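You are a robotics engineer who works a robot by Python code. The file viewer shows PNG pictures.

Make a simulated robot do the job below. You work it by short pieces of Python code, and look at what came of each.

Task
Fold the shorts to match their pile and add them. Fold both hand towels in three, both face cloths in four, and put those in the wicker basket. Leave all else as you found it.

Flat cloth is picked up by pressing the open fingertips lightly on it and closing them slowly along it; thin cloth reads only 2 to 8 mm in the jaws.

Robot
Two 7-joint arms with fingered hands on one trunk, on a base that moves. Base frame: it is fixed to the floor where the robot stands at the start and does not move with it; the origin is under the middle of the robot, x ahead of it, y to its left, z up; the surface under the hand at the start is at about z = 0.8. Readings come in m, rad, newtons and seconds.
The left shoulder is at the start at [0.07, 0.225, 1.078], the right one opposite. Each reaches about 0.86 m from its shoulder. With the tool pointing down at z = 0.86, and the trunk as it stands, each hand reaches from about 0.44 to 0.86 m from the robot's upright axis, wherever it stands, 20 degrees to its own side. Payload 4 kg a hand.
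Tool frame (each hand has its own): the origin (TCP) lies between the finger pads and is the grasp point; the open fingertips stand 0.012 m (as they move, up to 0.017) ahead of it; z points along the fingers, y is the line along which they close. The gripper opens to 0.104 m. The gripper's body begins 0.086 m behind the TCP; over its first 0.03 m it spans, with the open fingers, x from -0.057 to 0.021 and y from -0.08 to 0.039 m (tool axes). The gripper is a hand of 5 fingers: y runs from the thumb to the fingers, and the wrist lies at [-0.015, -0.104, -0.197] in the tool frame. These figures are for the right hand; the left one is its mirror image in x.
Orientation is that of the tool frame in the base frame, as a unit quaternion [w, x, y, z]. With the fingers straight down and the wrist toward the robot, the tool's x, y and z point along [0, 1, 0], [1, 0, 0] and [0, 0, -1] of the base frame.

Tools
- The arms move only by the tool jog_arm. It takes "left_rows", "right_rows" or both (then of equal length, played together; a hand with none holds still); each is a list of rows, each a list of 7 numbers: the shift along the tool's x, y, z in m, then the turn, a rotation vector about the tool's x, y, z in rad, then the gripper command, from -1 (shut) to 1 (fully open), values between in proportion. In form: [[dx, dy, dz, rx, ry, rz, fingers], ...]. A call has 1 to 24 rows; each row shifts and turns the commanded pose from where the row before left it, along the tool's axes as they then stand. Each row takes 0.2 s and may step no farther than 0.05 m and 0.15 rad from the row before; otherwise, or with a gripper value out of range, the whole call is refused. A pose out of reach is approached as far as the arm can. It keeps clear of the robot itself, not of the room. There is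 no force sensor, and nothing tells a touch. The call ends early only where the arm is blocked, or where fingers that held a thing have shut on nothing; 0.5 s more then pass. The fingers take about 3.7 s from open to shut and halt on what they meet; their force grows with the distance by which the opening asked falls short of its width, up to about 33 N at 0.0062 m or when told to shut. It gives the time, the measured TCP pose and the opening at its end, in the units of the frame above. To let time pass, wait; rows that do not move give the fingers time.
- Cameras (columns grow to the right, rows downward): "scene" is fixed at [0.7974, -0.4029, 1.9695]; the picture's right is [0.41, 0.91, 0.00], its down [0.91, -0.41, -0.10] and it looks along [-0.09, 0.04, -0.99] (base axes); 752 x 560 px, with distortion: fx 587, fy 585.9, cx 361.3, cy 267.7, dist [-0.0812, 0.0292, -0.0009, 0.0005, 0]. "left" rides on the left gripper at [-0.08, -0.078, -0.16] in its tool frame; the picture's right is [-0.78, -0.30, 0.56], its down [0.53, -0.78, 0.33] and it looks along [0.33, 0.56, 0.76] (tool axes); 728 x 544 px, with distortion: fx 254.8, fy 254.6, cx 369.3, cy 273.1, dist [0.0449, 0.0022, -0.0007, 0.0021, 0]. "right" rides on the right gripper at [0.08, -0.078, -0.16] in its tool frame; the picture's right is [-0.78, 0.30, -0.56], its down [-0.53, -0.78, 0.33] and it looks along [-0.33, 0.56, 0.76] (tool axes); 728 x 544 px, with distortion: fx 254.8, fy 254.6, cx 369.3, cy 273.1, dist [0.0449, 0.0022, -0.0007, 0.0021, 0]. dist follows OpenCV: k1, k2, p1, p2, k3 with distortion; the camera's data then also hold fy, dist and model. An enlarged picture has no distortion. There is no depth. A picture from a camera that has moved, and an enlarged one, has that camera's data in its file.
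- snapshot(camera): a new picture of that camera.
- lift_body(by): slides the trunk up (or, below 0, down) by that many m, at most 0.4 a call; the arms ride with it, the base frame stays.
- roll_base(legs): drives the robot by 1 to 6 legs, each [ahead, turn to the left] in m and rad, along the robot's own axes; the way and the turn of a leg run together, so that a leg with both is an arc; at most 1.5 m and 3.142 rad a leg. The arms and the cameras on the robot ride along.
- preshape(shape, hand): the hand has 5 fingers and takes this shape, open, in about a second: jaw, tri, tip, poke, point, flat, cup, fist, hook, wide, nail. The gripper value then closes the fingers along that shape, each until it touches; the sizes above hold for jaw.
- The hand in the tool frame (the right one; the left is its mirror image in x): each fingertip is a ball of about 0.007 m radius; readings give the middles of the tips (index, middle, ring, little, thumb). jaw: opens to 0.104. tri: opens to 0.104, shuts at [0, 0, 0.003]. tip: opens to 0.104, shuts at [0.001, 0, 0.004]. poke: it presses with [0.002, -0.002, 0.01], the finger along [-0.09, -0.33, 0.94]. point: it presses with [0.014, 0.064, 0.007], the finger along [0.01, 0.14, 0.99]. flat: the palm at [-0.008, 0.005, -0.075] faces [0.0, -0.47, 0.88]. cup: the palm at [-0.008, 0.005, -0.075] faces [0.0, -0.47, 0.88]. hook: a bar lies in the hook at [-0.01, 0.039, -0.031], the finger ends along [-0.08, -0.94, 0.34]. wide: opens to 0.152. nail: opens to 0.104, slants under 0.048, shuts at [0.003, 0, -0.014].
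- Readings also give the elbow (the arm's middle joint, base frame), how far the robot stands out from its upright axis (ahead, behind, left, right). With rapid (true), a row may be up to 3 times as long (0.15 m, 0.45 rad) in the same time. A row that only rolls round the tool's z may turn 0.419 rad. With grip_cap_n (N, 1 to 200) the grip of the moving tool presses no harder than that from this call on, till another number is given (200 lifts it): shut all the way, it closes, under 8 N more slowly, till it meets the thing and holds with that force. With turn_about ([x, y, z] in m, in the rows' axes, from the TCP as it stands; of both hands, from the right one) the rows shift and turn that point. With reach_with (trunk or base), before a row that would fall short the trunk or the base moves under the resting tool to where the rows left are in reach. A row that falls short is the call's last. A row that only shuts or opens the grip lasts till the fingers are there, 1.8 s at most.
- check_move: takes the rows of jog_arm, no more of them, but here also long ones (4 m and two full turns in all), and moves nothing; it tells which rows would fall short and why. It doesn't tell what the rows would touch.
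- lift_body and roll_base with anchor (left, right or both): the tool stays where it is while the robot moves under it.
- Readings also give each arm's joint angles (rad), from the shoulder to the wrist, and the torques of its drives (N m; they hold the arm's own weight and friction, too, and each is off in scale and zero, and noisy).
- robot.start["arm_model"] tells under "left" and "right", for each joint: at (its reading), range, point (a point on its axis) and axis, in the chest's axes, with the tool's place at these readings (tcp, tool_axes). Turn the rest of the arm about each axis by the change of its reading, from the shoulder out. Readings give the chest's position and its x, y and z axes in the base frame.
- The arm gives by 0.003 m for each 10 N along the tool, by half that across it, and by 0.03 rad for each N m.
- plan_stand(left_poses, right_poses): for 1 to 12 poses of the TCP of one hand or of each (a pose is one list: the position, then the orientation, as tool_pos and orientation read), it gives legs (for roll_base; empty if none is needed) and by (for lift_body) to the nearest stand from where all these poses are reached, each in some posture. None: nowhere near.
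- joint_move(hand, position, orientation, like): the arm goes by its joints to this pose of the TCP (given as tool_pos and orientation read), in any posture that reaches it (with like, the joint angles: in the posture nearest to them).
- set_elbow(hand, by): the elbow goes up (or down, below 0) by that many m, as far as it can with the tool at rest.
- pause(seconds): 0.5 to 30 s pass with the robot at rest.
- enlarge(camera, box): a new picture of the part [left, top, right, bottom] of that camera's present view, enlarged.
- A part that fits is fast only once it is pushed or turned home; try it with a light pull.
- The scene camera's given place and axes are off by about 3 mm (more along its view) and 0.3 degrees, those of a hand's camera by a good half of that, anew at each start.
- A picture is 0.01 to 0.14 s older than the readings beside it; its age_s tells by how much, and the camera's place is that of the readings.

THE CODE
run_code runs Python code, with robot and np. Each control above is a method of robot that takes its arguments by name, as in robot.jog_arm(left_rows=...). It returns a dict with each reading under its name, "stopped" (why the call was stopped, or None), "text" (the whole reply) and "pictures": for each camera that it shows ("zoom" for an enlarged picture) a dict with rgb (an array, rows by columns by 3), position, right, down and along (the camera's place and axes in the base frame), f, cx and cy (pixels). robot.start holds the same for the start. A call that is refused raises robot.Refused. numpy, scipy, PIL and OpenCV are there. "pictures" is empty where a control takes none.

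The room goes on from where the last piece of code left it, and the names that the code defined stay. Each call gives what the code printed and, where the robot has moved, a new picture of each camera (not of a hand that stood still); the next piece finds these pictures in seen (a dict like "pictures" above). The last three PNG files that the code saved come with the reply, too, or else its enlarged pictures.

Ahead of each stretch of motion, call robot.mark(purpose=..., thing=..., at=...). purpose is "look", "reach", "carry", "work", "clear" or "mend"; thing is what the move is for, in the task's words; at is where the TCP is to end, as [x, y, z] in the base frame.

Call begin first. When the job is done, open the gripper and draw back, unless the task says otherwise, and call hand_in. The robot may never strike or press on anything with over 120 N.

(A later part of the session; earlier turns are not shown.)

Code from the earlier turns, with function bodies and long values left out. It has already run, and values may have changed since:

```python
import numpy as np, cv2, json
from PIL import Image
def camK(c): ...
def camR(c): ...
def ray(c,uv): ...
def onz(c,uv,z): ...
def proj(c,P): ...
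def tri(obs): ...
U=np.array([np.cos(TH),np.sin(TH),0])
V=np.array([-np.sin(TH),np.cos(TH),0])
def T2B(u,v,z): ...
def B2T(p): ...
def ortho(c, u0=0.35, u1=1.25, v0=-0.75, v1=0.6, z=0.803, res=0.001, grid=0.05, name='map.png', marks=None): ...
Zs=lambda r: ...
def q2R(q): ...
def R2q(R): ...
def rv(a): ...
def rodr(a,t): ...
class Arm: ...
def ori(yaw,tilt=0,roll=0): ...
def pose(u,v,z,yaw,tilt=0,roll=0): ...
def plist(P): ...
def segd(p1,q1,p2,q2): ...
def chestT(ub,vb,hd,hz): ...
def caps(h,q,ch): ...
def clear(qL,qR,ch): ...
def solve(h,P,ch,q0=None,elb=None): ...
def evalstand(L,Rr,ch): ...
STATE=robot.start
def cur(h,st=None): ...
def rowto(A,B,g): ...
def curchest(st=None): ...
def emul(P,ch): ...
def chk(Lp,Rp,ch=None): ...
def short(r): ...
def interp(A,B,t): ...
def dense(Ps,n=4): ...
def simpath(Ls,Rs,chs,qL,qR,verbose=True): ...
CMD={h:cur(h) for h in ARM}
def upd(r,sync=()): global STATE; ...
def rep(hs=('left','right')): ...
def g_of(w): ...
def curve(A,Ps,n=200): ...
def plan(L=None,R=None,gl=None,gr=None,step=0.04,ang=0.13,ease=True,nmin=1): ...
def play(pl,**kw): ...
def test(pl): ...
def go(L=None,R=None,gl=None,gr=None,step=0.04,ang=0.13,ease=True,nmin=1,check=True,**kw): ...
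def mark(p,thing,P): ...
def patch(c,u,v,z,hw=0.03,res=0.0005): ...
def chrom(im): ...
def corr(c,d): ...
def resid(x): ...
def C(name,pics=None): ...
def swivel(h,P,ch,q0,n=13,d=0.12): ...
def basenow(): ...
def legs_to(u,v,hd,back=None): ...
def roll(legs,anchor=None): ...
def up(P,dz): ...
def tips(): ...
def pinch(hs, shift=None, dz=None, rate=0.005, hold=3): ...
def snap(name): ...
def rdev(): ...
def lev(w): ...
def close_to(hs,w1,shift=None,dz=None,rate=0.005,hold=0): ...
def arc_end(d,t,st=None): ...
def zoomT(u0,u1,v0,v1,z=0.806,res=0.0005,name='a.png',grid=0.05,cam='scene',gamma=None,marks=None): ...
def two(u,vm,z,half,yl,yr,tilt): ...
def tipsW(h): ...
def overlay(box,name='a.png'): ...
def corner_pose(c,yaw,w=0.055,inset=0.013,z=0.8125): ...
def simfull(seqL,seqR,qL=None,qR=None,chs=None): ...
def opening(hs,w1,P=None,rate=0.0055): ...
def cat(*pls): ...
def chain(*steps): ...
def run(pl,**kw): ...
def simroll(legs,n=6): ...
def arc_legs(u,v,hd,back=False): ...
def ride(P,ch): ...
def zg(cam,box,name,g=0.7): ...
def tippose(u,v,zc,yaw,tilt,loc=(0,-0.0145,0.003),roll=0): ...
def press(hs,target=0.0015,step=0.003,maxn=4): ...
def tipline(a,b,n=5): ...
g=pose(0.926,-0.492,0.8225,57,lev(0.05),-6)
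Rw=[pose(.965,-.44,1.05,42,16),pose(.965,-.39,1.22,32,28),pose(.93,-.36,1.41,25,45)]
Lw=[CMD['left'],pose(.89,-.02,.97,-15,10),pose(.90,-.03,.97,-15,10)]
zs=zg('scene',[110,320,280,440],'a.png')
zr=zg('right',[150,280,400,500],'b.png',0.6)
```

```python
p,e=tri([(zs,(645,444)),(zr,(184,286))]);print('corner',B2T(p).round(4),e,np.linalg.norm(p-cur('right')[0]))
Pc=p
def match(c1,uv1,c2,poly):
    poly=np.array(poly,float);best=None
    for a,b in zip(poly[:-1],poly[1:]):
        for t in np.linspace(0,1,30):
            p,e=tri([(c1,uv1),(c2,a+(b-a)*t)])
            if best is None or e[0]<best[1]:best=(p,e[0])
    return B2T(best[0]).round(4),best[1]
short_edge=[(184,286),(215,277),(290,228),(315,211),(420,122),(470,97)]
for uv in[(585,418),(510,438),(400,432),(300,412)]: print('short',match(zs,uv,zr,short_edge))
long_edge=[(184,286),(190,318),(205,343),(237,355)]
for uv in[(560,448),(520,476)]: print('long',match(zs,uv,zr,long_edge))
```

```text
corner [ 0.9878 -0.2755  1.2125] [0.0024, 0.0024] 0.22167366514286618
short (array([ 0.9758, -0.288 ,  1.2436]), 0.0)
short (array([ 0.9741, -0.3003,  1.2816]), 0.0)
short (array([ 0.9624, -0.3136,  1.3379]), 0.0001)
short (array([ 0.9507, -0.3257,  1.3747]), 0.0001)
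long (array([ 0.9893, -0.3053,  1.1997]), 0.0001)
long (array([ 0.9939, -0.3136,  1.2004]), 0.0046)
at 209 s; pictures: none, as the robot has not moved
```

```python
mark('reach','teal hand towel',T2B(.985,-.299,1.222))
pre=pose(.985,-.225,1.222,0,0,-85);gp=pose(.985,-.300,1.222,0,0,-85)
print(pre[1].T.round(2),U,V)
Lw=[pose(.93,-.09,1.10,-8,8,-40),pre]
fin=[gp,pose(.96,-.2,1.30,-5,25,-40),pose(.95,-.14,1.38,-10,45,-10)]
print(short(chk(Lw+fin,None)));simfull(Lw+fin,[CMD['right']]*5)
r=go(L=Lw,gl=g_of(0.045),step=0.035,ang=0.14);rep()
```

```text
[[ 0.03  0.08 -1.  ]
 [ 0.95 -0.31  0.  ]
 [-0.31 -0.95 -0.09]] [ 0.94997205 -0.31233492  0.        ] [0.31233492 0.94997205 0.        ]
every row is in reach
left fingertips at the last pose, as n
0 err 0.0 arm/wall/body [0.34 0.09 0.28] eL [0.58 0.28 1.07] eR [ 0.57 -0.55  1.23] [ 0.9  1.2 -0.7  2.1  0.9 -1.2  0.8] [ 1.8  0.2 -0.6  1.   1.1 -1.1  0.1]
1 err 0.0 arm/wall/body [0.34 0.09 0.28] eL [0.63 0.23 1.06] eR [ 0.57 -0.55  1.23] [ 1.   1.  -0.6  1.7  1.4 -1.1  0.8] [ 1.8  0.2 -0.6  1.   1.1 -1.1  0.1]
2 err 0.0 arm/wall/body [0.23 0.09 0.28] eL [0.69 0.12 1.03] eR [ 0.57 -0.55  1.23] [ 1.1  0.6 -0.5  1.5  1.3 -0.8  1.3] [ 1.8  0.2 -0.6  1.   1.1 -1.1  0.1]
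3 err 0.0 arm/wall/body [0.19 0.09 0.28] eL [0.7  0.07 1.04] eR [ 0.57 -0.55  1.23] [ 1.2  0.5 -0.6  1.5  1.1 -0.8  1.4] [ 1.8  0.2 -0.6  1.   1.1 -1.1  0.1]
4 err 0.0 arm/wall/body [0.17 0.09 0.28] eL [0.7  0.13 1.16] eR [ 0.57 -0.55  1.23] [ 1.6  0.7 -0.7  1.5  1.1 -1.2  1. ] [ 1.8  0.2 -0.6  1.   1.1 -1.1  0.1]
5 err 0.0 arm/wall/body [0.15 0.09 0.28] eL [0.69 0.14 1.21] eR [ 0.57 -0.55  1.23] [ 1.8  0.7 -0.9  1.6  0.8 -1.3  0.8] [ 1.8  0.2 -0.6  1.   1.1 -1.1  0.1]
left T [ 0.9859 -0.2246  1.2213] dev [ 0.9  0.4 -0.7] 0.009 w 0.0446 elb [0.68 0.12 1.04] q [ 1.12  0.63 -0.5   1.48  1.32 -0.78  1.28]
right T [ 0.931  -0.3596  1.4096] dev [ 1.   0.4 -0.4] 0.005 w 0.0002 elb [ 0.57 -0.55  1.23] q [ 1.81  0.16 -0.65  1.02  1.09 -1.07  0.06]
base [ 0.27 -0.19] -15.0 chest 1.139 t 212.2
at 212 s; pictures: scene, left
```

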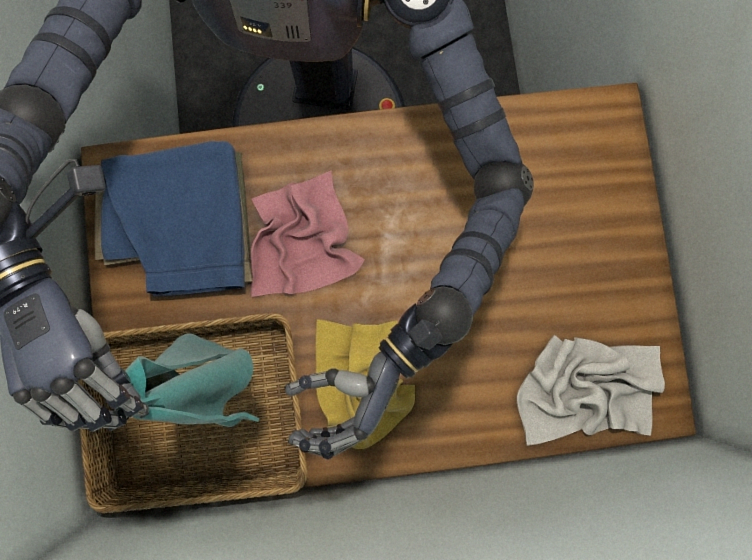

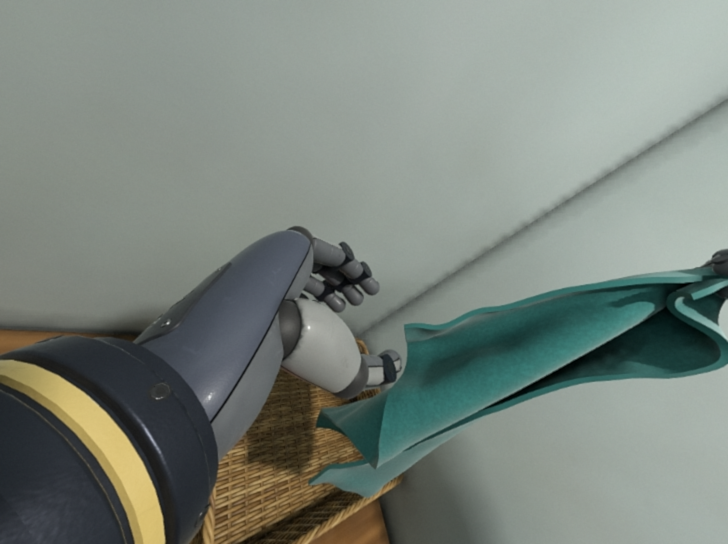

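```python
zs=zg('scene',[200,340,330,460],'a.png');zl=zg('left',[330,250,480,400],'b.png',0.6);zr=zg('right',[150,280,400,500],'c.png',0.6)
```

```text
at 214 s; pictures: a.png, b.png, c.png
```

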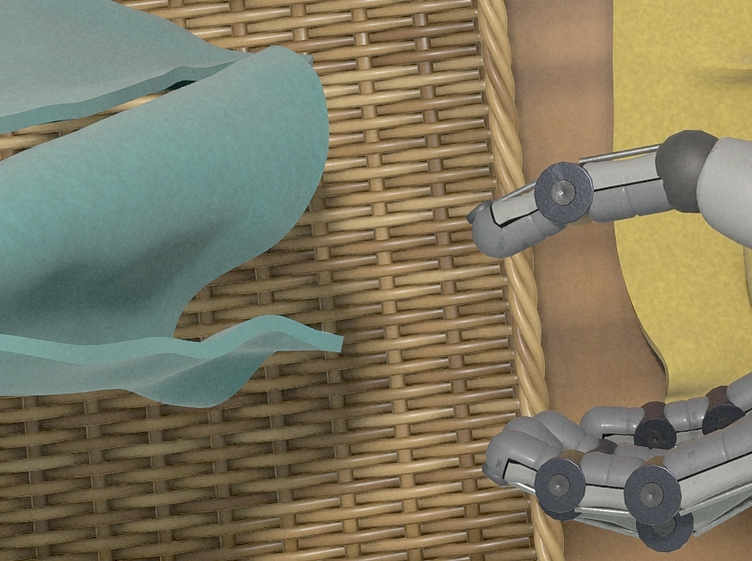

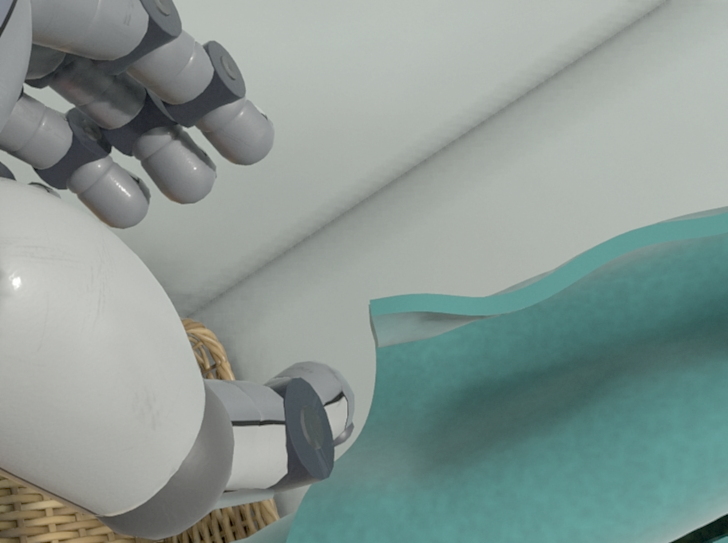

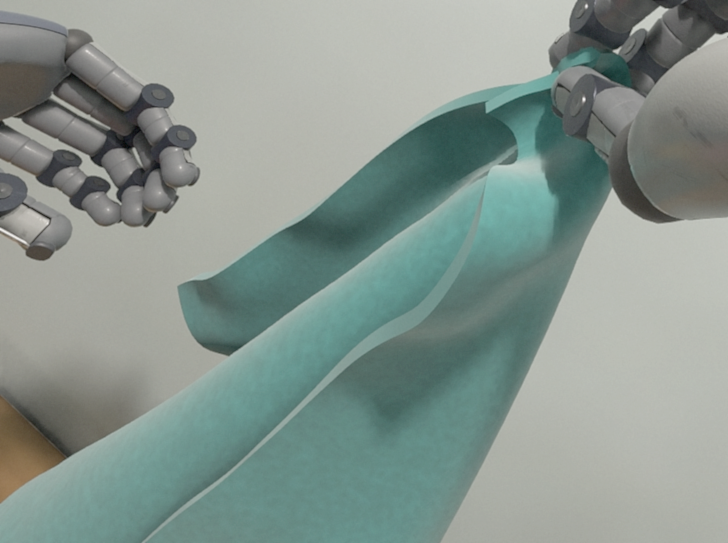

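```python
p,e=tri([(zs,(343,344)),(zl,(371,305)),(zr,(178,286))]);pc=B2T(p);print(pc.round(4),e)
gp=pose(pc[0]-0.001,pc[1]-0.023,pc[2]+0.014,0,0,-85)
r=go(L=[gp],step=0.018,gl=g_of(0.04))
r=play({'left':[(gp,-1.0)]});r=play({'left':[(gp,-1.0)]*2});rep();tips()
zg('left',[290,220,480,400],'b.png',0.6);
```

```text
[ 0.9821 -0.274   1.2163] [0.0011, 0.0006, 0.0013]
left T [ 0.9814 -0.2968  1.2294] dev [ 0.3  0.1 -0.9] 0.007 w 0.0 elb [0.7  0.07 1.04] q [ 1.19  0.48 -0.58  1.45  1.13 -0.76  1.42]
right T [ 0.931  -0.3598  1.4096] dev [ 1.   0.2 -0.4] 0.005 w 0.0002 elb [ 0.57 -0.55  1.23] q [ 1.81  0.16 -0.65  1.02  1.09 -1.07  0.06]
base [ 0.27 -0.19] -15.0 chest 1.139 t 218.7
left [[-0.0077, 0.0062, 0.005], [0.0112, -0.0003, 0.004], [0.0278, -0.0003, -0.0005], [-0.0001, -0.0089, 0.0037]] [14.08, 0.66, 6.11, 4.85, 0.16, 0.83, -0.12]
right [[0.0077, 0.0146, 0.0052], [-0.0127, 0.0065, 0.0035], [-0.0269, 0.002, 0.0011], [0.0042, 0.0012, -0.0007]] [13.75, 0.48, 3.09, 3.92, -0.24, 1.54, -0.06]
at 219 s; pictures: scene, left, b.png
```

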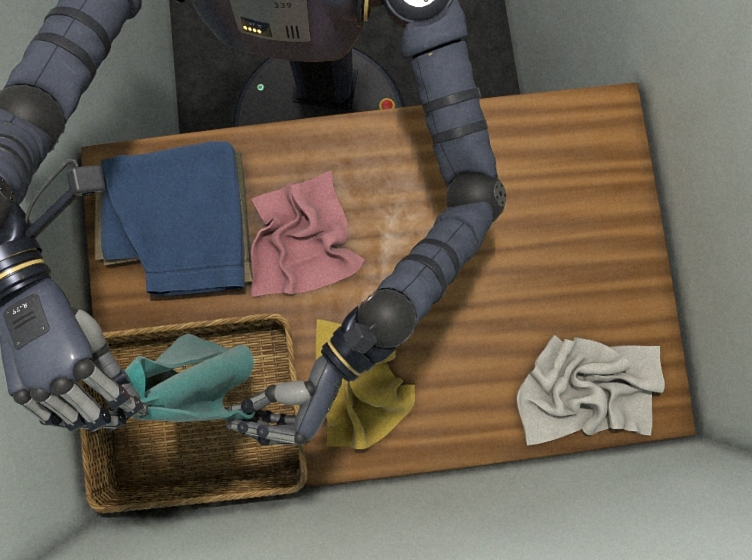

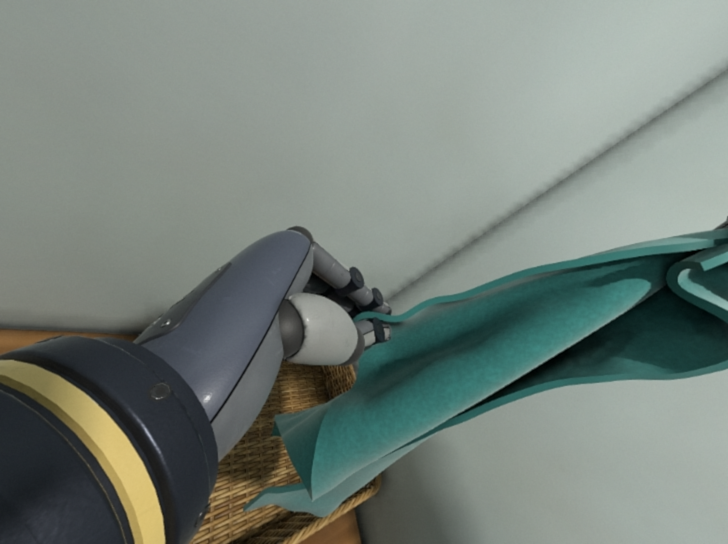

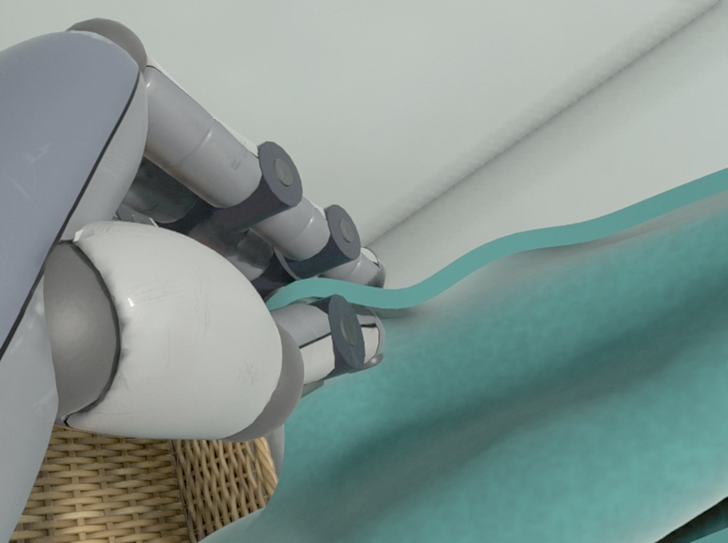

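```python
mark('work','teal hand towel',pose(1.0,-.35,1.31,-10,40,-10))
Lw=[pose(.985,-.29,1.28,-4,20,-50),pose(.995,-.347,1.31,-10,40,-12)]
Rw=[pose(.965,-.455,1.375,18,43),pose(.995,-.545,1.31,8,40)]
print(short(chk(Lw,Rw)));simfull(Lw,Rw)
pl=plan(L=Lw,R=Rw,step=0.02,ang=0.11);print([round(float(np.linalg.norm(a[0][0]-b[0][0])),3) for a,b in zip(pl['left'],pl['right'])])
r=run(pl);rep()
```

```text
every row is in reach
left fingertips at the last pose, as n
0 err 0.0 arm/wall/body [0.18 0.09 0.28] eL [0.7  0.08 1.04] eR [ 0.57 -0.55  1.23] [ 1.2  0.5 -0.6  1.5  1.1 -0.8  1.5] [ 1.8  0.2 -0.6  1.   1.1 -1.1  0.1]
1 err 0.0 arm/wall/body [0.17 0.07 0.29] eL [0.72 0.07 1.15] eR [ 0.56 -0.57  1.22] [ 1.5  0.5 -0.8  1.3  1.  -1.1  1.1] [ 1.8  0.2 -0.6  0.9  1.1 -1.  -0. ]
2 err 0.0 arm/wall/body [0.08 0.04 0.29] eL [ 0.71 -0.01  1.22] eR [ 0.56 -0.6   1.19] [ 1.8  0.2 -1.1  1.2  0.6 -1.2  1. ] [ 1.7  0.3 -0.7  0.9  1.  -1.  -0. ]
[0.194, 0.189, 0.186, 0.184, 0.185, 0.187, 0.192, 0.196, 0.199, 0.2, 0.2, 0.199, 0.198, 0.198]
left T [ 0.9949 -0.3485  1.3094] dev [-0.1 -1.5 -0.6] 0.005 w 0.0 elb [ 0.71 -0.01  1.22] q [ 1.79  0.24 -1.09  1.2   0.58 -1.19  0.97]
right T [ 0.9962 -0.5442  1.3094] dev [ 1.2  0.8 -0.6] 0.007 w 0.0002 elb [ 0.56 -0.59  1.19] q [ 1.69  0.3  -0.66  0.85  0.99 -0.98 -0.06]
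base [ 0.27 -0.19] -15.0 chest 1.139 t 222.6
at 223 s; pictures: scene, right, left
```

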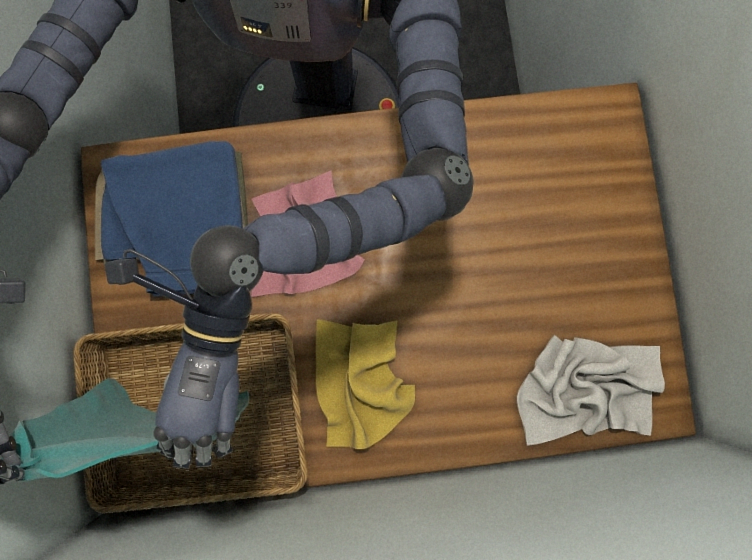

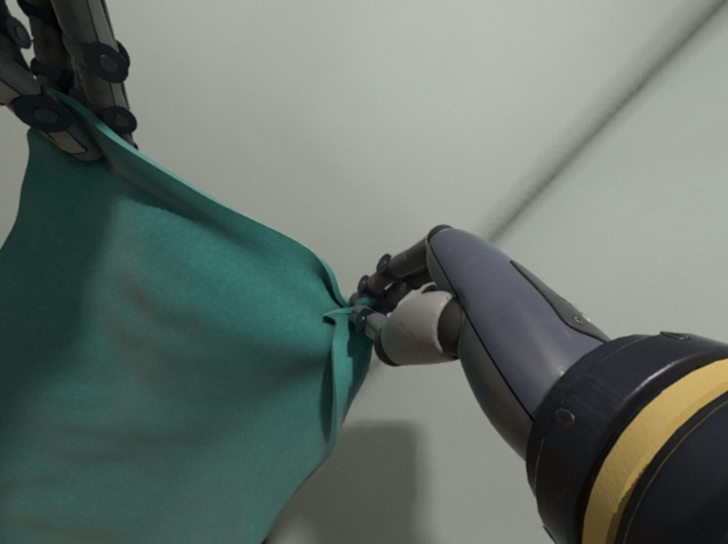

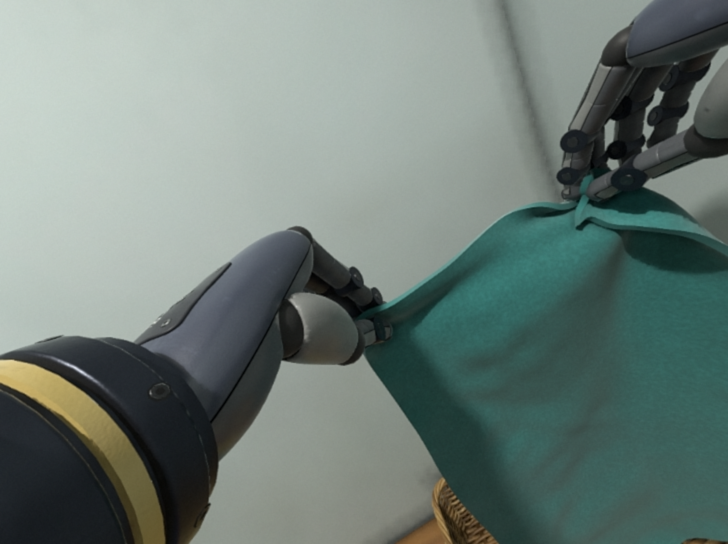

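```python
mark('mend','teal hand towel',pose(.99,-.30,1.19,0,0,85))
Lw=[pose(.99,-.26,1.37,-8,36,-5),pose(.985,-.19,1.41,-6,32,8)]
Rw=[pose(.99,-.42,1.27,5,28,25),pose(.99,-.29,1.235,2,15,50)]
ex=[pose(.99,-.36,1.20,0,0,82),pose(.99,-.27,1.19,0,0,85)]
print(short(chk(Lw+[Lw[-1]]*2,Rw+ex)));simfull(Lw+[Lw[-1]]*2,Rw+ex)
pl=plan(L=Lw,R=Rw,step=0.025,ang=0.13);print([round(float(np.linalg.norm(a[0][0]-b[0][0])),3) for a,b in zip(pl['left'],pl['right'])])
```

```text
every row is in reach
left fingertips at the last pose, as n
0 err 0.0 arm/wall/body [0.08 0.05 0.29] eL [ 0.72 -0.01  1.22] eR [ 0.56 -0.59  1.19] [ 1.8  0.2 -1.1  1.2  0.6 -1.2  1. ] [ 1.7  0.3 -0.7  0.9  1.  -1.  -0. ]
1 err 0.0 arm/wall/body [0.08 0.06 0.29] eL [0.7  0.02 1.26] eR [ 0.58 -0.55  1.18] [ 1.9  0.3 -1.1  1.1  0.7 -1.4  0.8] [ 1.6  0.2 -0.6  0.8  1.1 -1.1  0.1]
2 err 0.0 arm/wall/body [0.09 0.1  0.27] eL [0.68 0.01 1.31] eR [ 0.6  -0.49  1.16] [ 2.1  0.3 -1.1  1.   0.7 -1.5  0.6] [ 1.6 -0.  -0.5  0.7  1.3 -1.1  0.4]
3 err 0.0 arm/wall/body [0.14 0.09 0.27] eL [0.68 0.01 1.31] eR [ 0.6  -0.51  1.11] [ 2.1  0.3 -1.1  1.   0.7 -1.5  0.6] [ 1.4  0.  -0.3  0.6  1.5 -1.1  0.4]
4 err 0.0 arm/wall/body [0.22 0.11 0.26] eL [0.68 0.01 1.31] eR [ 0.6  -0.48  1.07] [ 2.1  0.3 -1.1  1.   0.7 -1.5  0.6] [ 1.3 -0.1 -0.3  0.7  1.5 -1.   0.6]
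[0.196, 0.192, 0.19, 0.189, 0.188, 0.189, 0.19, 0.192, 0.194, 0.197, 0.2, 0.202]
at 223 s; pictures: scene
```

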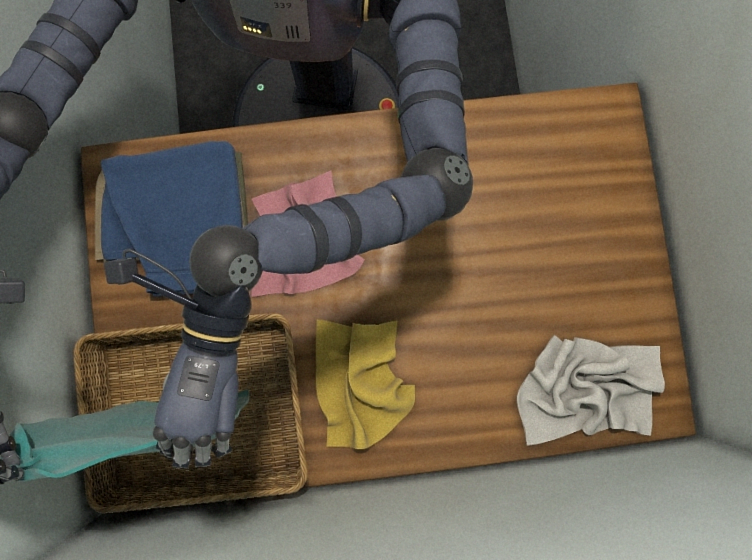

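```python
za=zg('left',[330,130,728,544],'a.png',0.6);zb_=zg('right',[0,100,420,544],'b.png',0.6);zc_=zg('scene',[0,360,280,510],'c.png')
```

```text
at 228 s; pictures: a.png, b.png, c.png
```

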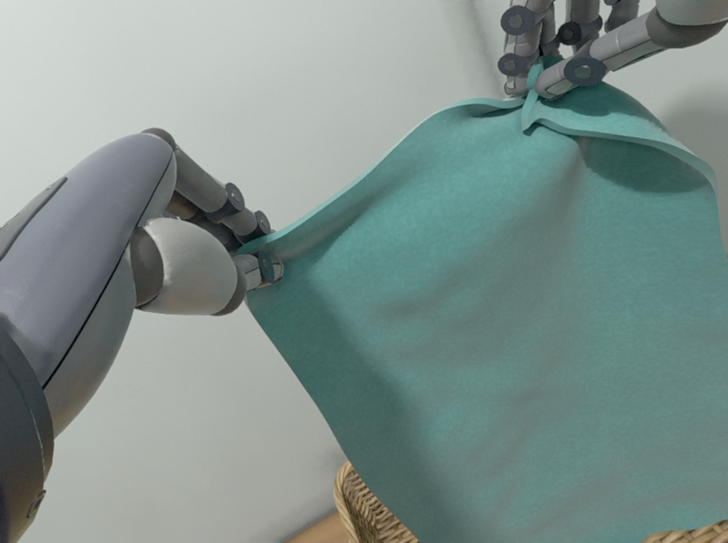

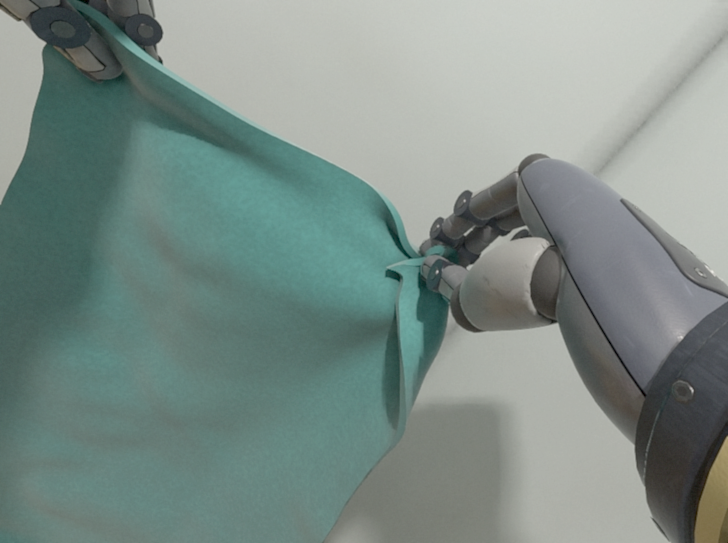

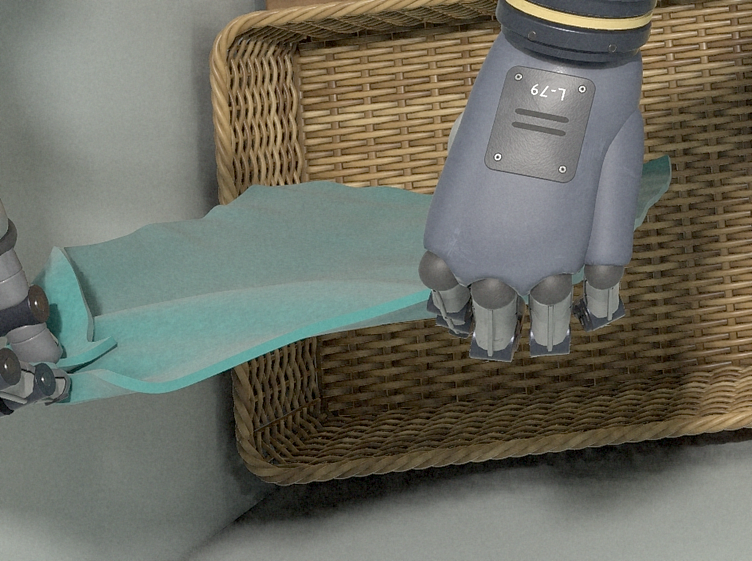

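```python
mark('work','teal hand towel',pose(.947,-.335,.845,-10,10))
def TW(u,z,tilt,yr=4): return (pose(u,-.335,z,-10,tilt,-8),pose(u,-.536,z,yr,tilt))
s1=[TW(1.05,1.275,44),TW(1.068,1.238,44)];s1b=[TW(.99,1.17,24),TW(.915,1.095,6)]
s2=[TW(.985,1.03,18),TW(1.056,.95,36)];s3=[TW(1.0,.90,22),TW(.95,.85,10)]
al=s1+s1b+s2+s3
print(short(chk([s[0] for s in al],[s[1] for s in al])));simfull([s[0] for s in al],[s[1] for s in al]);
```

```text
every row is in reach
left fingertips at the last pose, as n
0 err 0.0 arm/wall/body [0.08 0.05 0.29] eL [ 0.72 -0.01  1.22] eR [ 0.56 -0.59  1.19] [ 1.8  0.2 -1.1  1.2  0.6 -1.2  1. ] [ 1.7  0.3 -0.7  0.9  1.  -1.  -0. ]
1 err 0.0 arm/wall/body [0.06 0.05 0.29] eL [ 0.72 -0.01  1.2 ] eR [ 0.58 -0.56  1.18] [ 1.7  0.2 -1.1  1.1  0.5 -1.   1. ] [ 1.6  0.2 -0.7  0.7  0.9 -0.8 -0. ]
2 err 0.0 arm/wall/body [0.06 0.08 0.29] eL [ 0.72 -0.01  1.18] eR [ 0.58 -0.56  1.16] [ 1.7  0.2 -1.2  1.1  0.4 -1.   1. ] [ 1.6  0.2 -0.7  0.7  0.9 -0.7 -0.1]
3 err 0.0 arm/wall/body [0.05 0.04 0.3 ] eL [ 0.72 -0.    1.17] eR [ 0.56 -0.6   1.14] [ 1.6  0.3 -1.1  1.3  0.7 -1.3  1. ] [ 1.5  0.3 -0.8  1.   0.9 -1.1  0.1]
4 err 0.0 arm/wall/body [0.04 0.01 0.3 ] eL [ 0.73 -0.    1.14] eR [ 0.54 -0.63  1.11] [ 1.6  0.3 -1.1  1.4  0.8 -1.6  1.1] [ 1.4  0.4 -0.8  1.2  1.  -1.4  0.2]
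5 err 0.0 arm/wall/body [0.04 0.02 0.3 ] eL [0.72 0.01 1.1 ] eR [ 0.54 -0.61  1.07] [ 1.4  0.3 -1.2  1.4  0.6 -1.3  1.1] [ 1.3  0.4 -0.8  1.1  0.8 -1.1  0.2]
6 err 0.0 arm/wall/body [0.05 0.04 0.28] eL [0.71 0.01 1.04] eR [ 0.55 -0.57  1.02] [ 1.2  0.3 -1.3  1.2  0.1 -0.9  1.4] [ 1.1  0.3 -0.8  0.8  0.8 -0.4  0. ]
7 err 0.0 arm/wall/body [0.05 0.04 0.28] eL [0.71 0.02 1.03] eR [ 0.53 -0.6   1.  ] [ 1.2  0.3 -1.3  1.3  0.3 -1.   1.3] [ 1.1  0.4 -0.8  1.   0.8 -0.7  0.1]
8 err 0.0 arm/wall/body [0.04 0.03 0.29] eL [0.7  0.02 1.02] eR [ 0.51 -0.61  0.99] [ 1.2  0.3 -1.3  1.4  0.5 -1.1  1.2] [ 1.   0.4 -0.9  1.1  0.8 -0.9  0.2]
at 228 s; pictures: scene
```

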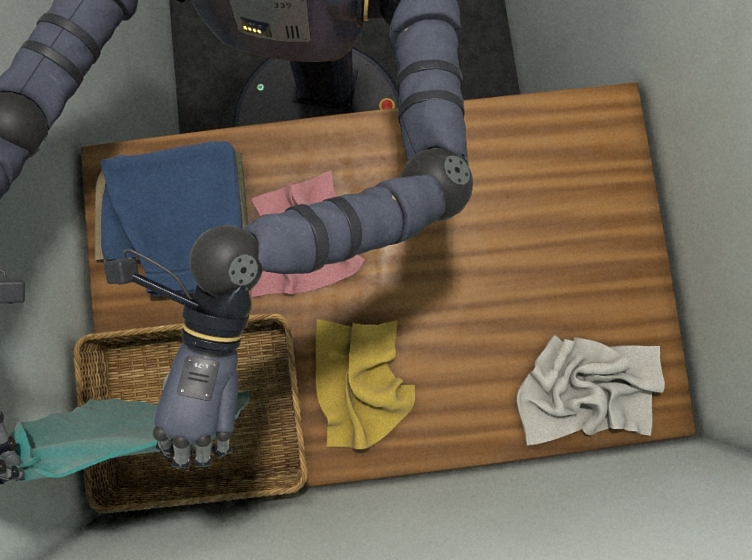

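```python
rep()
```

```text
left T [ 0.9949 -0.3485  1.3094] dev [-0.1 -1.5 -0.6] 0.005 w 0.0 elb [ 0.71 -0.01  1.22] q [ 1.79  0.24 -1.09  1.2   0.58 -1.19  0.97]
right T [ 0.9962 -0.5442  1.3094] dev [ 1.2  0.8 -0.6] 0.007 w 0.0002 elb [ 0.56 -0.59  1.19] q [ 1.69  0.3  -0.66  0.85  0.99 -0.98 -0.06]
base [ 0.27 -0.19] -15.0 chest 1.139 t 222.6
at 228 s; pictures: none, as the robot has not moved
```

```python
def savepic(c,name,g=0.75): Image.fromarray(np.clip((c['rgb']/255.)**g*255,0,255).astype(np.uint8)).save(name)
for n,f in(('scene','a.png'),('left','b.png'),('right','c.png')):
    savepic(snap(n),f)
```

```text
at 228 s; pictures: a.png, b.png, c.png
```

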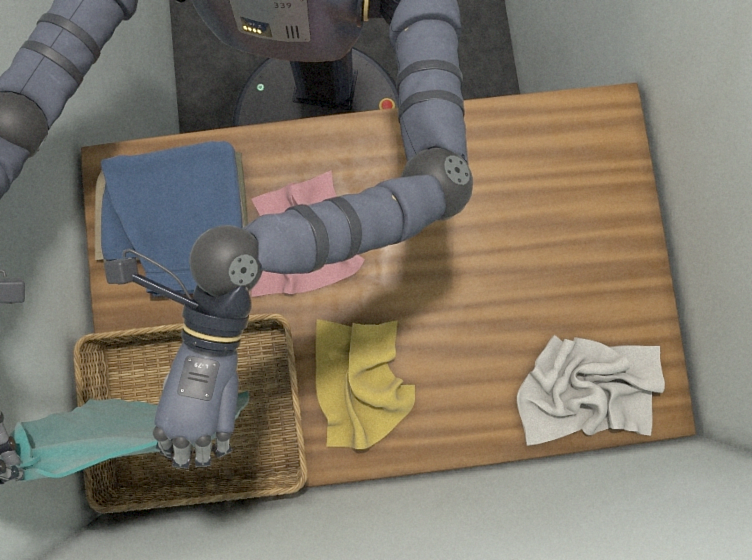

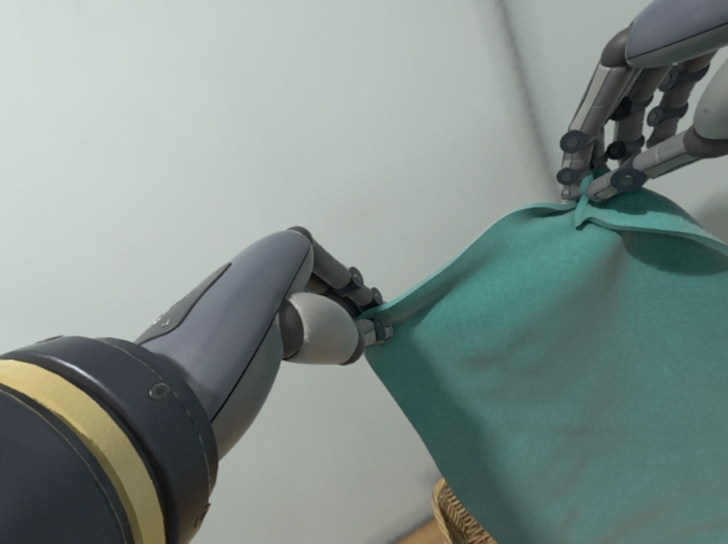

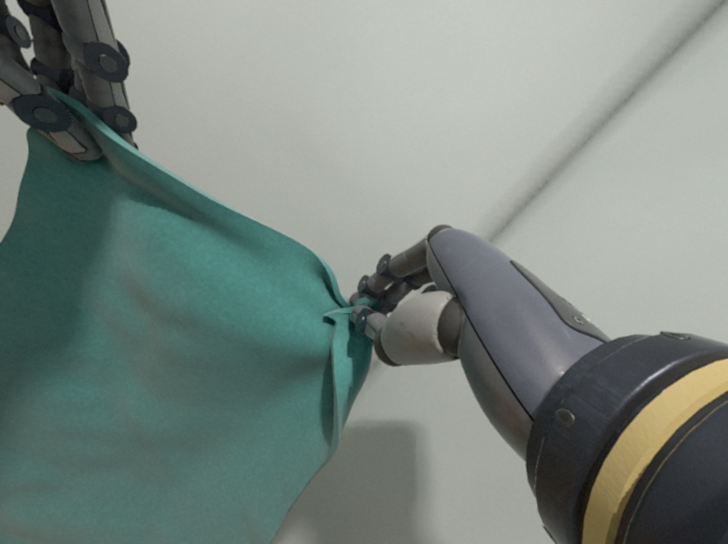

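```python
seq=s1+s1b+s2+s3
simfull([p[0] for p in seq],[p[1] for p in seq])
for r in swivel('right',CMD['right'],curchest(),np.array(STATE['right_joint angles']),n=6,d=0.12): print(r[0],r[1].round(2),r[2].round(3),round(r[3],2))
```

```text
0 err 0.0 arm/wall/body [0.08 0.05 0.29] eL [ 0.72 -0.01  1.22] eR [ 0.56 -0.59  1.19] [ 1.8  0.2 -1.1  1.2  0.6 -1.2  1. ] [ 1.7  0.3 -0.7  0.9  1.  -1.  -0. ]
1 err 0.0 arm/wall/body [0.06 0.05 0.29] eL [ 0.72 -0.01  1.2 ] eR [ 0.58 -0.56  1.18] [ 1.7  0.2 -1.1  1.1  0.5 -1.   1. ] [ 1.6  0.2 -0.7  0.7  0.9 -0.8 -0. ]
2 err 0.0 arm/wall/body [0.06 0.08 0.29] eL [ 0.72 -0.01  1.18] eR [ 0.58 -0.56  1.16] [ 1.7  0.2 -1.2  1.1  0.4 -1.   1. ] [ 1.6  0.2 -0.7  0.7  0.9 -0.7 -0.1]
3 err 0.0 arm/wall/body [0.05 0.04 0.3 ] eL [ 0.72 -0.    1.17] eR [ 0.56 -0.6   1.14] [ 1.6  0.3 -1.1  1.3  0.7 -1.3  1. ] [ 1.5  0.3 -0.8  1.   0.9 -1.1  0.1]
4 err 0.0 arm/wall/body [0.04 0.01 0.3 ] eL [ 0.73 -0.    1.14] eR [ 0.54 -0.63  1.11] [ 1.6  0.3 -1.1  1.4  0.8 -1.6  1.1] [ 1.4  0.4 -0.8  1.2  1.  -1.4  0.2]
5 err 0.0 arm/wall/body [0.04 0.02 0.3 ] eL [0.72 0.01 1.1 ] eR [ 0.54 -0.61  1.07] [ 1.4  0.3 -1.2  1.4  0.6 -1.3  1.1] [ 1.3  0.4 -0.8  1.1  0.8 -1.1  0.2]
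6 err 0.0 arm/wall/body [0.05 0.04 0.28] eL [0.71 0.01 1.04] eR [ 0.55 -0.57  1.02] [ 1.2  0.3 -1.3  1.2  0.1 -0.9  1.4] [ 1.1  0.3 -0.8  0.8  0.8 -0.4  0. ]
7 err 0.0 arm/wall/body [0.05 0.04 0.28] eL [0.71 0.02 1.03] eR [ 0.53 -0.6   1.  ] [ 1.2  0.3 -1.3  1.3  0.3 -1.   1.3] [ 1.1  0.4 -0.8  1.   0.8 -0.7  0.1]
8 err 0.0 arm/wall/body [0.04 0.03 0.29] eL [0.7  0.02 1.02] eR [ 0.51 -0.61  0.99] [ 1.2  0.3 -1.3  1.4  0.5 -1.1  1.2] [ 1.   0.4 -0.9  1.1  0.8 -0.9  0.2]
-5 [ 1.6   0.15 -0.24  0.88  0.66 -1.13 -0.19] [ 0.583 -0.554  1.168] 0.55
-4 [ 1.61  0.19 -0.32  0.88  0.73 -1.1  -0.16] [ 0.578 -0.563  1.17 ] 0.59
-3 [ 1.62  0.22 -0.4   0.88  0.79 -1.08 -0.12] [ 0.574 -0.572  1.174] 0.62
-2 [ 1.64  0.26 -0.49  0.88  0.86 -1.05 -0.09] [ 0.569 -0.58   1.178] 0.66
-1 [ 1.66  0.29 -0.57  0.88  0.92 -1.02 -0.07] [ 0.564 -0.588  1.183] 0.69
0 [ 1.68  0.32 -0.66  0.88  0.99 -0.99 -0.04] [ 0.559 -0.595  1.189] 0.72
0 [ 1.68  0.32 -0.66  0.88  0.99 -0.99 -0.04] [ 0.559 -0.595  1.189] 0.72
1 [ 1.7   0.34 -0.75  0.88  1.05 -0.95 -0.01] [ 0.554 -0.601  1.195] 0.74
2 [ 1.73  0.37 -0.83  0.88  1.11 -0.92  0.01] [ 0.549 -0.606  1.202] 0.77
3 [ 1.76  0.39 -0.92  0.88  1.18 -0.89  0.03] [ 0.544 -0.611  1.209] 0.79
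4 [ 1.79  0.41 -1.01  0.88  1.24 -0.85  0.04] [ 0.539 -0.615  1.217] 0.81
5 [ 1.82  0.43 -1.09  0.88  1.3  -0.82  0.06] [ 0.534 -0.618  1.224] 0.83
at 228 s; pictures: none, as the robot has not moved
```

```python
mark('work','teal hand towel',s3[-1][0])
upd(robot.set_elbow(hand='right',by=-0.02)); rep(('right',))
go(L=[s1[0][0]],R=[s1[0][1]],step=0.02)
rep()
zs=zoomT(0.82,1.2,-0.7,-0.2,z=0.83,res=0.0007,name='a.png',gamma=0.7)
```

```text
right T [ 0.9966 -0.5436  1.3097] dev [ 1.6  1.4 -0.3] 0.006 w 0.0 elb [ 0.57 -0.57  1.18] q [ 1.64  0.23 -0.45  0.86  0.84 -1.04 -0.12]
base [ 0.27 -0.19] -15.0 chest 1.14 t 229.1
left T [ 1.0496 -0.3378  1.275 ] dev [-0.4 -2.8  0. ] 0.007 w 0.0 elb [ 0.72 -0.02  1.2 ] q [ 1.73  0.24 -1.15  1.09  0.46 -1.03  0.99]
right T [ 1.0509 -0.5344  1.2745] dev [ 0.9  1.6 -0.5] 0.004 w 0.0 elb [ 0.58 -0.55  1.17] q [ 1.62  0.14 -0.48  0.69  0.74 -0.8  -0.11]
base [ 0.27 -0.19] -15.0 chest 1.14 t 231.0
at 232 s; pictures: scene, right, left, a.png
```

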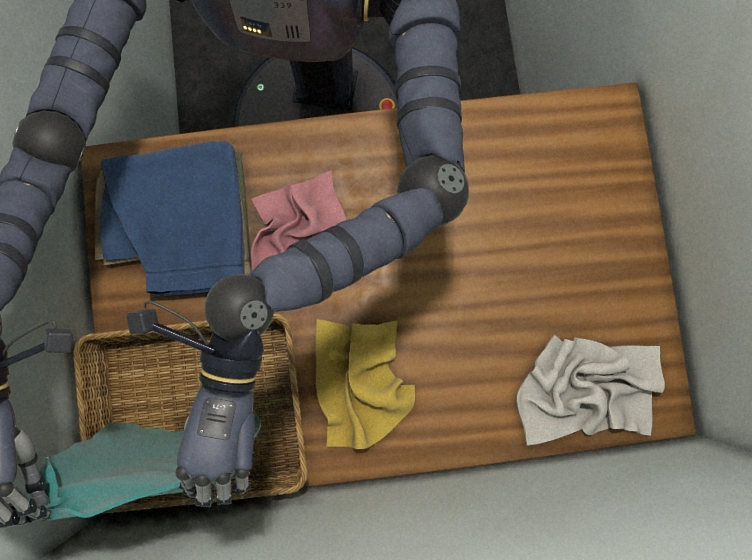

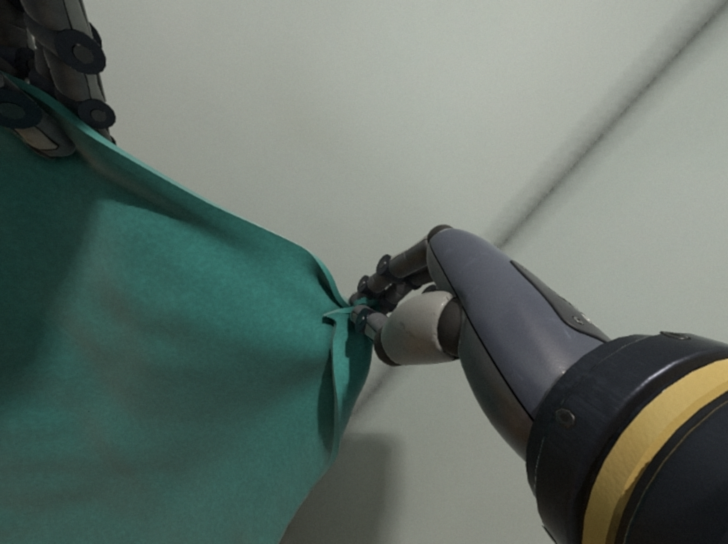

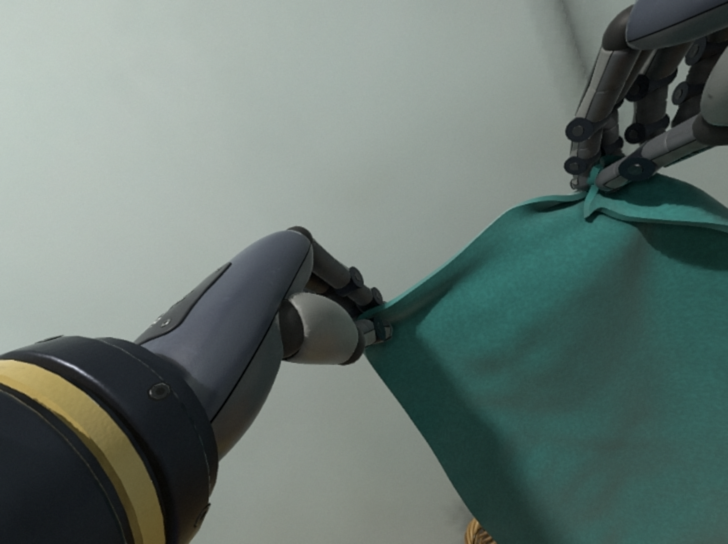

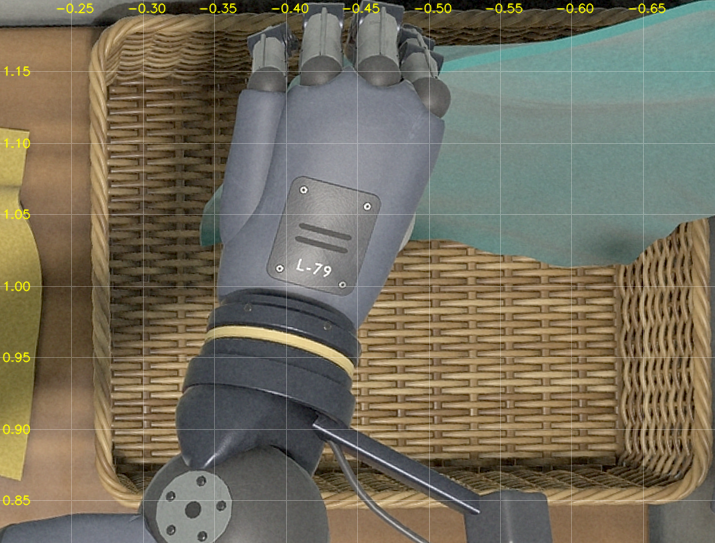

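```python
P=TW(1.098,1.243,48)
simfull([P[0]],[P[1]])
go(L=[P[0]],R=[P[1]],step=0.015)
rep()
zs=zoomT(0.82,1.2,-0.7,-0.2,z=0.815,res=0.0007,name='a.png',gamma=0.7)
```

```text
0 err 0.0 arm/wall/body [0.06 0.08 0.29] eL [ 0.72 -0.01  1.2 ] eR [ 0.58 -0.55  1.17] [ 1.7  0.2 -1.2  1.1  0.5 -1.   1. ] [ 1.6  0.2 -0.5  0.7  0.7 -0.8 -0.1]
1 err 0.0 arm/wall/body [0.06 0.08 0.27] eL [ 0.72 -0.03  1.18] eR [ 0.59 -0.51  1.2 ] [ 1.7  0.2 -1.2  1.   0.3 -0.8  1. ] [ 1.7  0.  -0.4  0.3  0.9 -0.5 -0.5]
left T [ 1.0976 -0.3382  1.2422] dev [-0.4 -3.2 -0.8] 0.005 w 0.0 elb [ 0.72 -0.03  1.18] q [ 1.67  0.2  -1.17  0.93  0.35 -0.83  1.02]
right T [ 1.0967 -0.5341  1.2404] dev [-1.3  1.9 -2.6] 0.006 w 0.0 elb [ 0.59 -0.5   1.21] q [ 1.75  0.01 -0.62  0.18  1.19 -0.48 -0.52]
base [ 0.27 -0.19] -15.0 chest 1.14 t 236.5
at 237 s; pictures: scene, right, left, a.png
```

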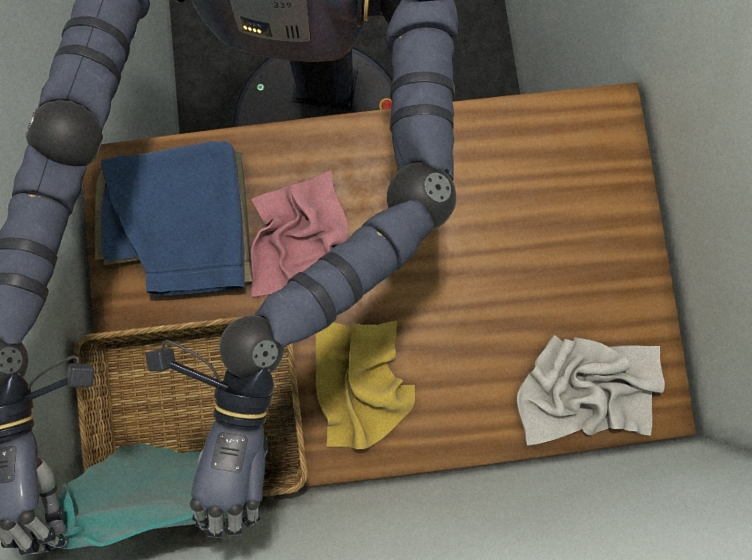

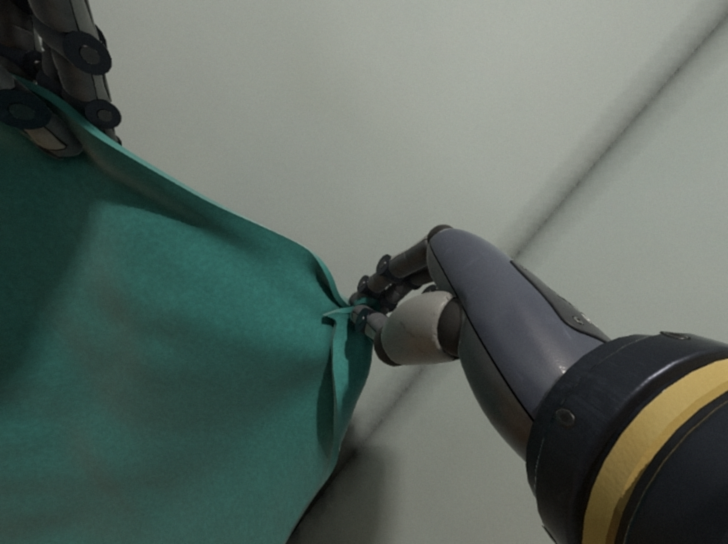

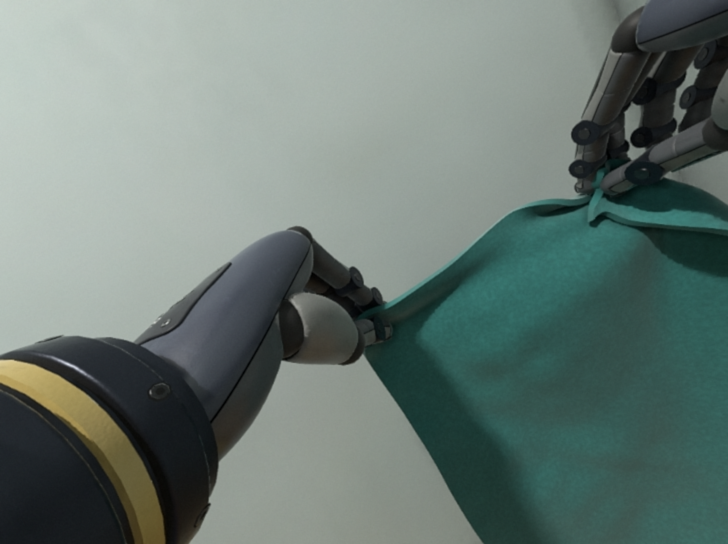

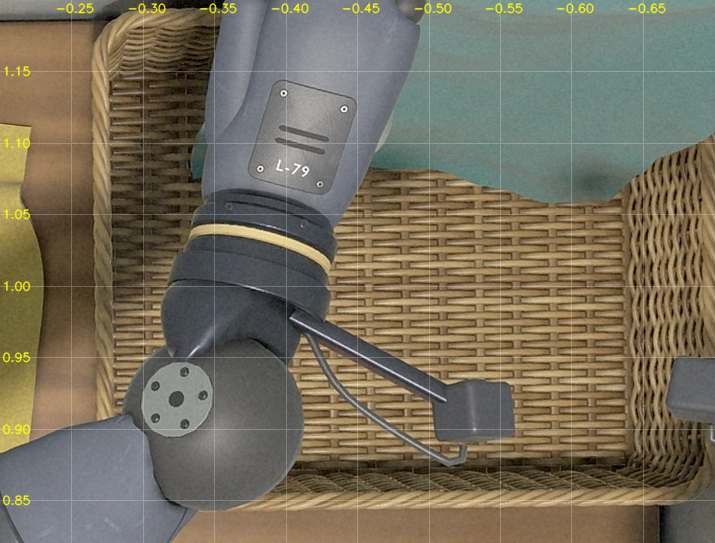

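```python
def TW2(u,z,tilt,dr=0.012,yr=4): return (pose(u,-.335,z,-10,tilt,-8),pose(u,-.536,z-dr,yr,tilt))
sq=[TW2(1.085,1.222,44),TW2(1.01,1.162,26),TW2(.922,1.092,7)]
simfull([p[0] for p in sq],[p[1] for p in sq])
go(L=[p[0] for p in sq],R=[p[1] for p in sq],step=0.018)
rep()
zs=zoomT(0.82,1.2,-0.7,-0.2,z=0.815,res=0.0007,name='a.png',gamma=0.7)
```

```text
0 err 0.0 arm/wall/body [0.06 0.08 0.27] eL [ 0.72 -0.03  1.18] eR [ 0.59 -0.51  1.2 ] [ 1.7  0.2 -1.2  1.   0.3 -0.8  1. ] [ 1.7  0.  -0.7  0.3  1.1 -0.5 -0.4]
1 err 0.0 arm/wall/body [0.06 0.08 0.28] eL [ 0.72 -0.02  1.17] eR [ 0.59 -0.55  1.17] [ 1.6  0.2 -1.2  1.   0.4 -0.9  1. ] [ 1.6  0.2 -0.8  0.5  1.  -0.6 -0.1]
2 err 0.0 arm/wall/body [0.05 0.04 0.3 ] eL [ 0.72 -0.    1.16] eR [ 0.56 -0.6   1.13] [ 1.6  0.3 -1.1  1.2  0.6 -1.3  1. ] [ 1.5  0.3 -0.8  1.   0.9 -1.   0.1]
3 err 0.0 arm/wall/body [0.04 0.01 0.3 ] eL [ 0.73 -0.    1.14] eR [ 0.53 -0.63  1.11] [ 1.5  0.3 -1.1  1.4  0.8 -1.5  1.1] [ 1.4  0.5 -0.9  1.2  1.  -1.4  0.2]
left T [ 0.9285 -0.324   1.0902] dev [ 6.5 11.  -1.8] 0.01 w 0.0 elb [ 0.72 -0.01  1.15] q [ 1.57  0.26 -1.14  1.38  0.83 -1.53  1.09]
right T [ 0.929  -0.517   1.0815] dev [ 7.  19.   1.5] 0.018 w 0.0 elb [ 0.53 -0.64  1.12] q [ 1.48  0.5  -0.98  1.21  1.09 -1.3   0.25]
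base [ 0.27 -0.19] -14.9 chest 1.142 t 244.6
at 245 s; pictures: scene, right, left, a.png
```

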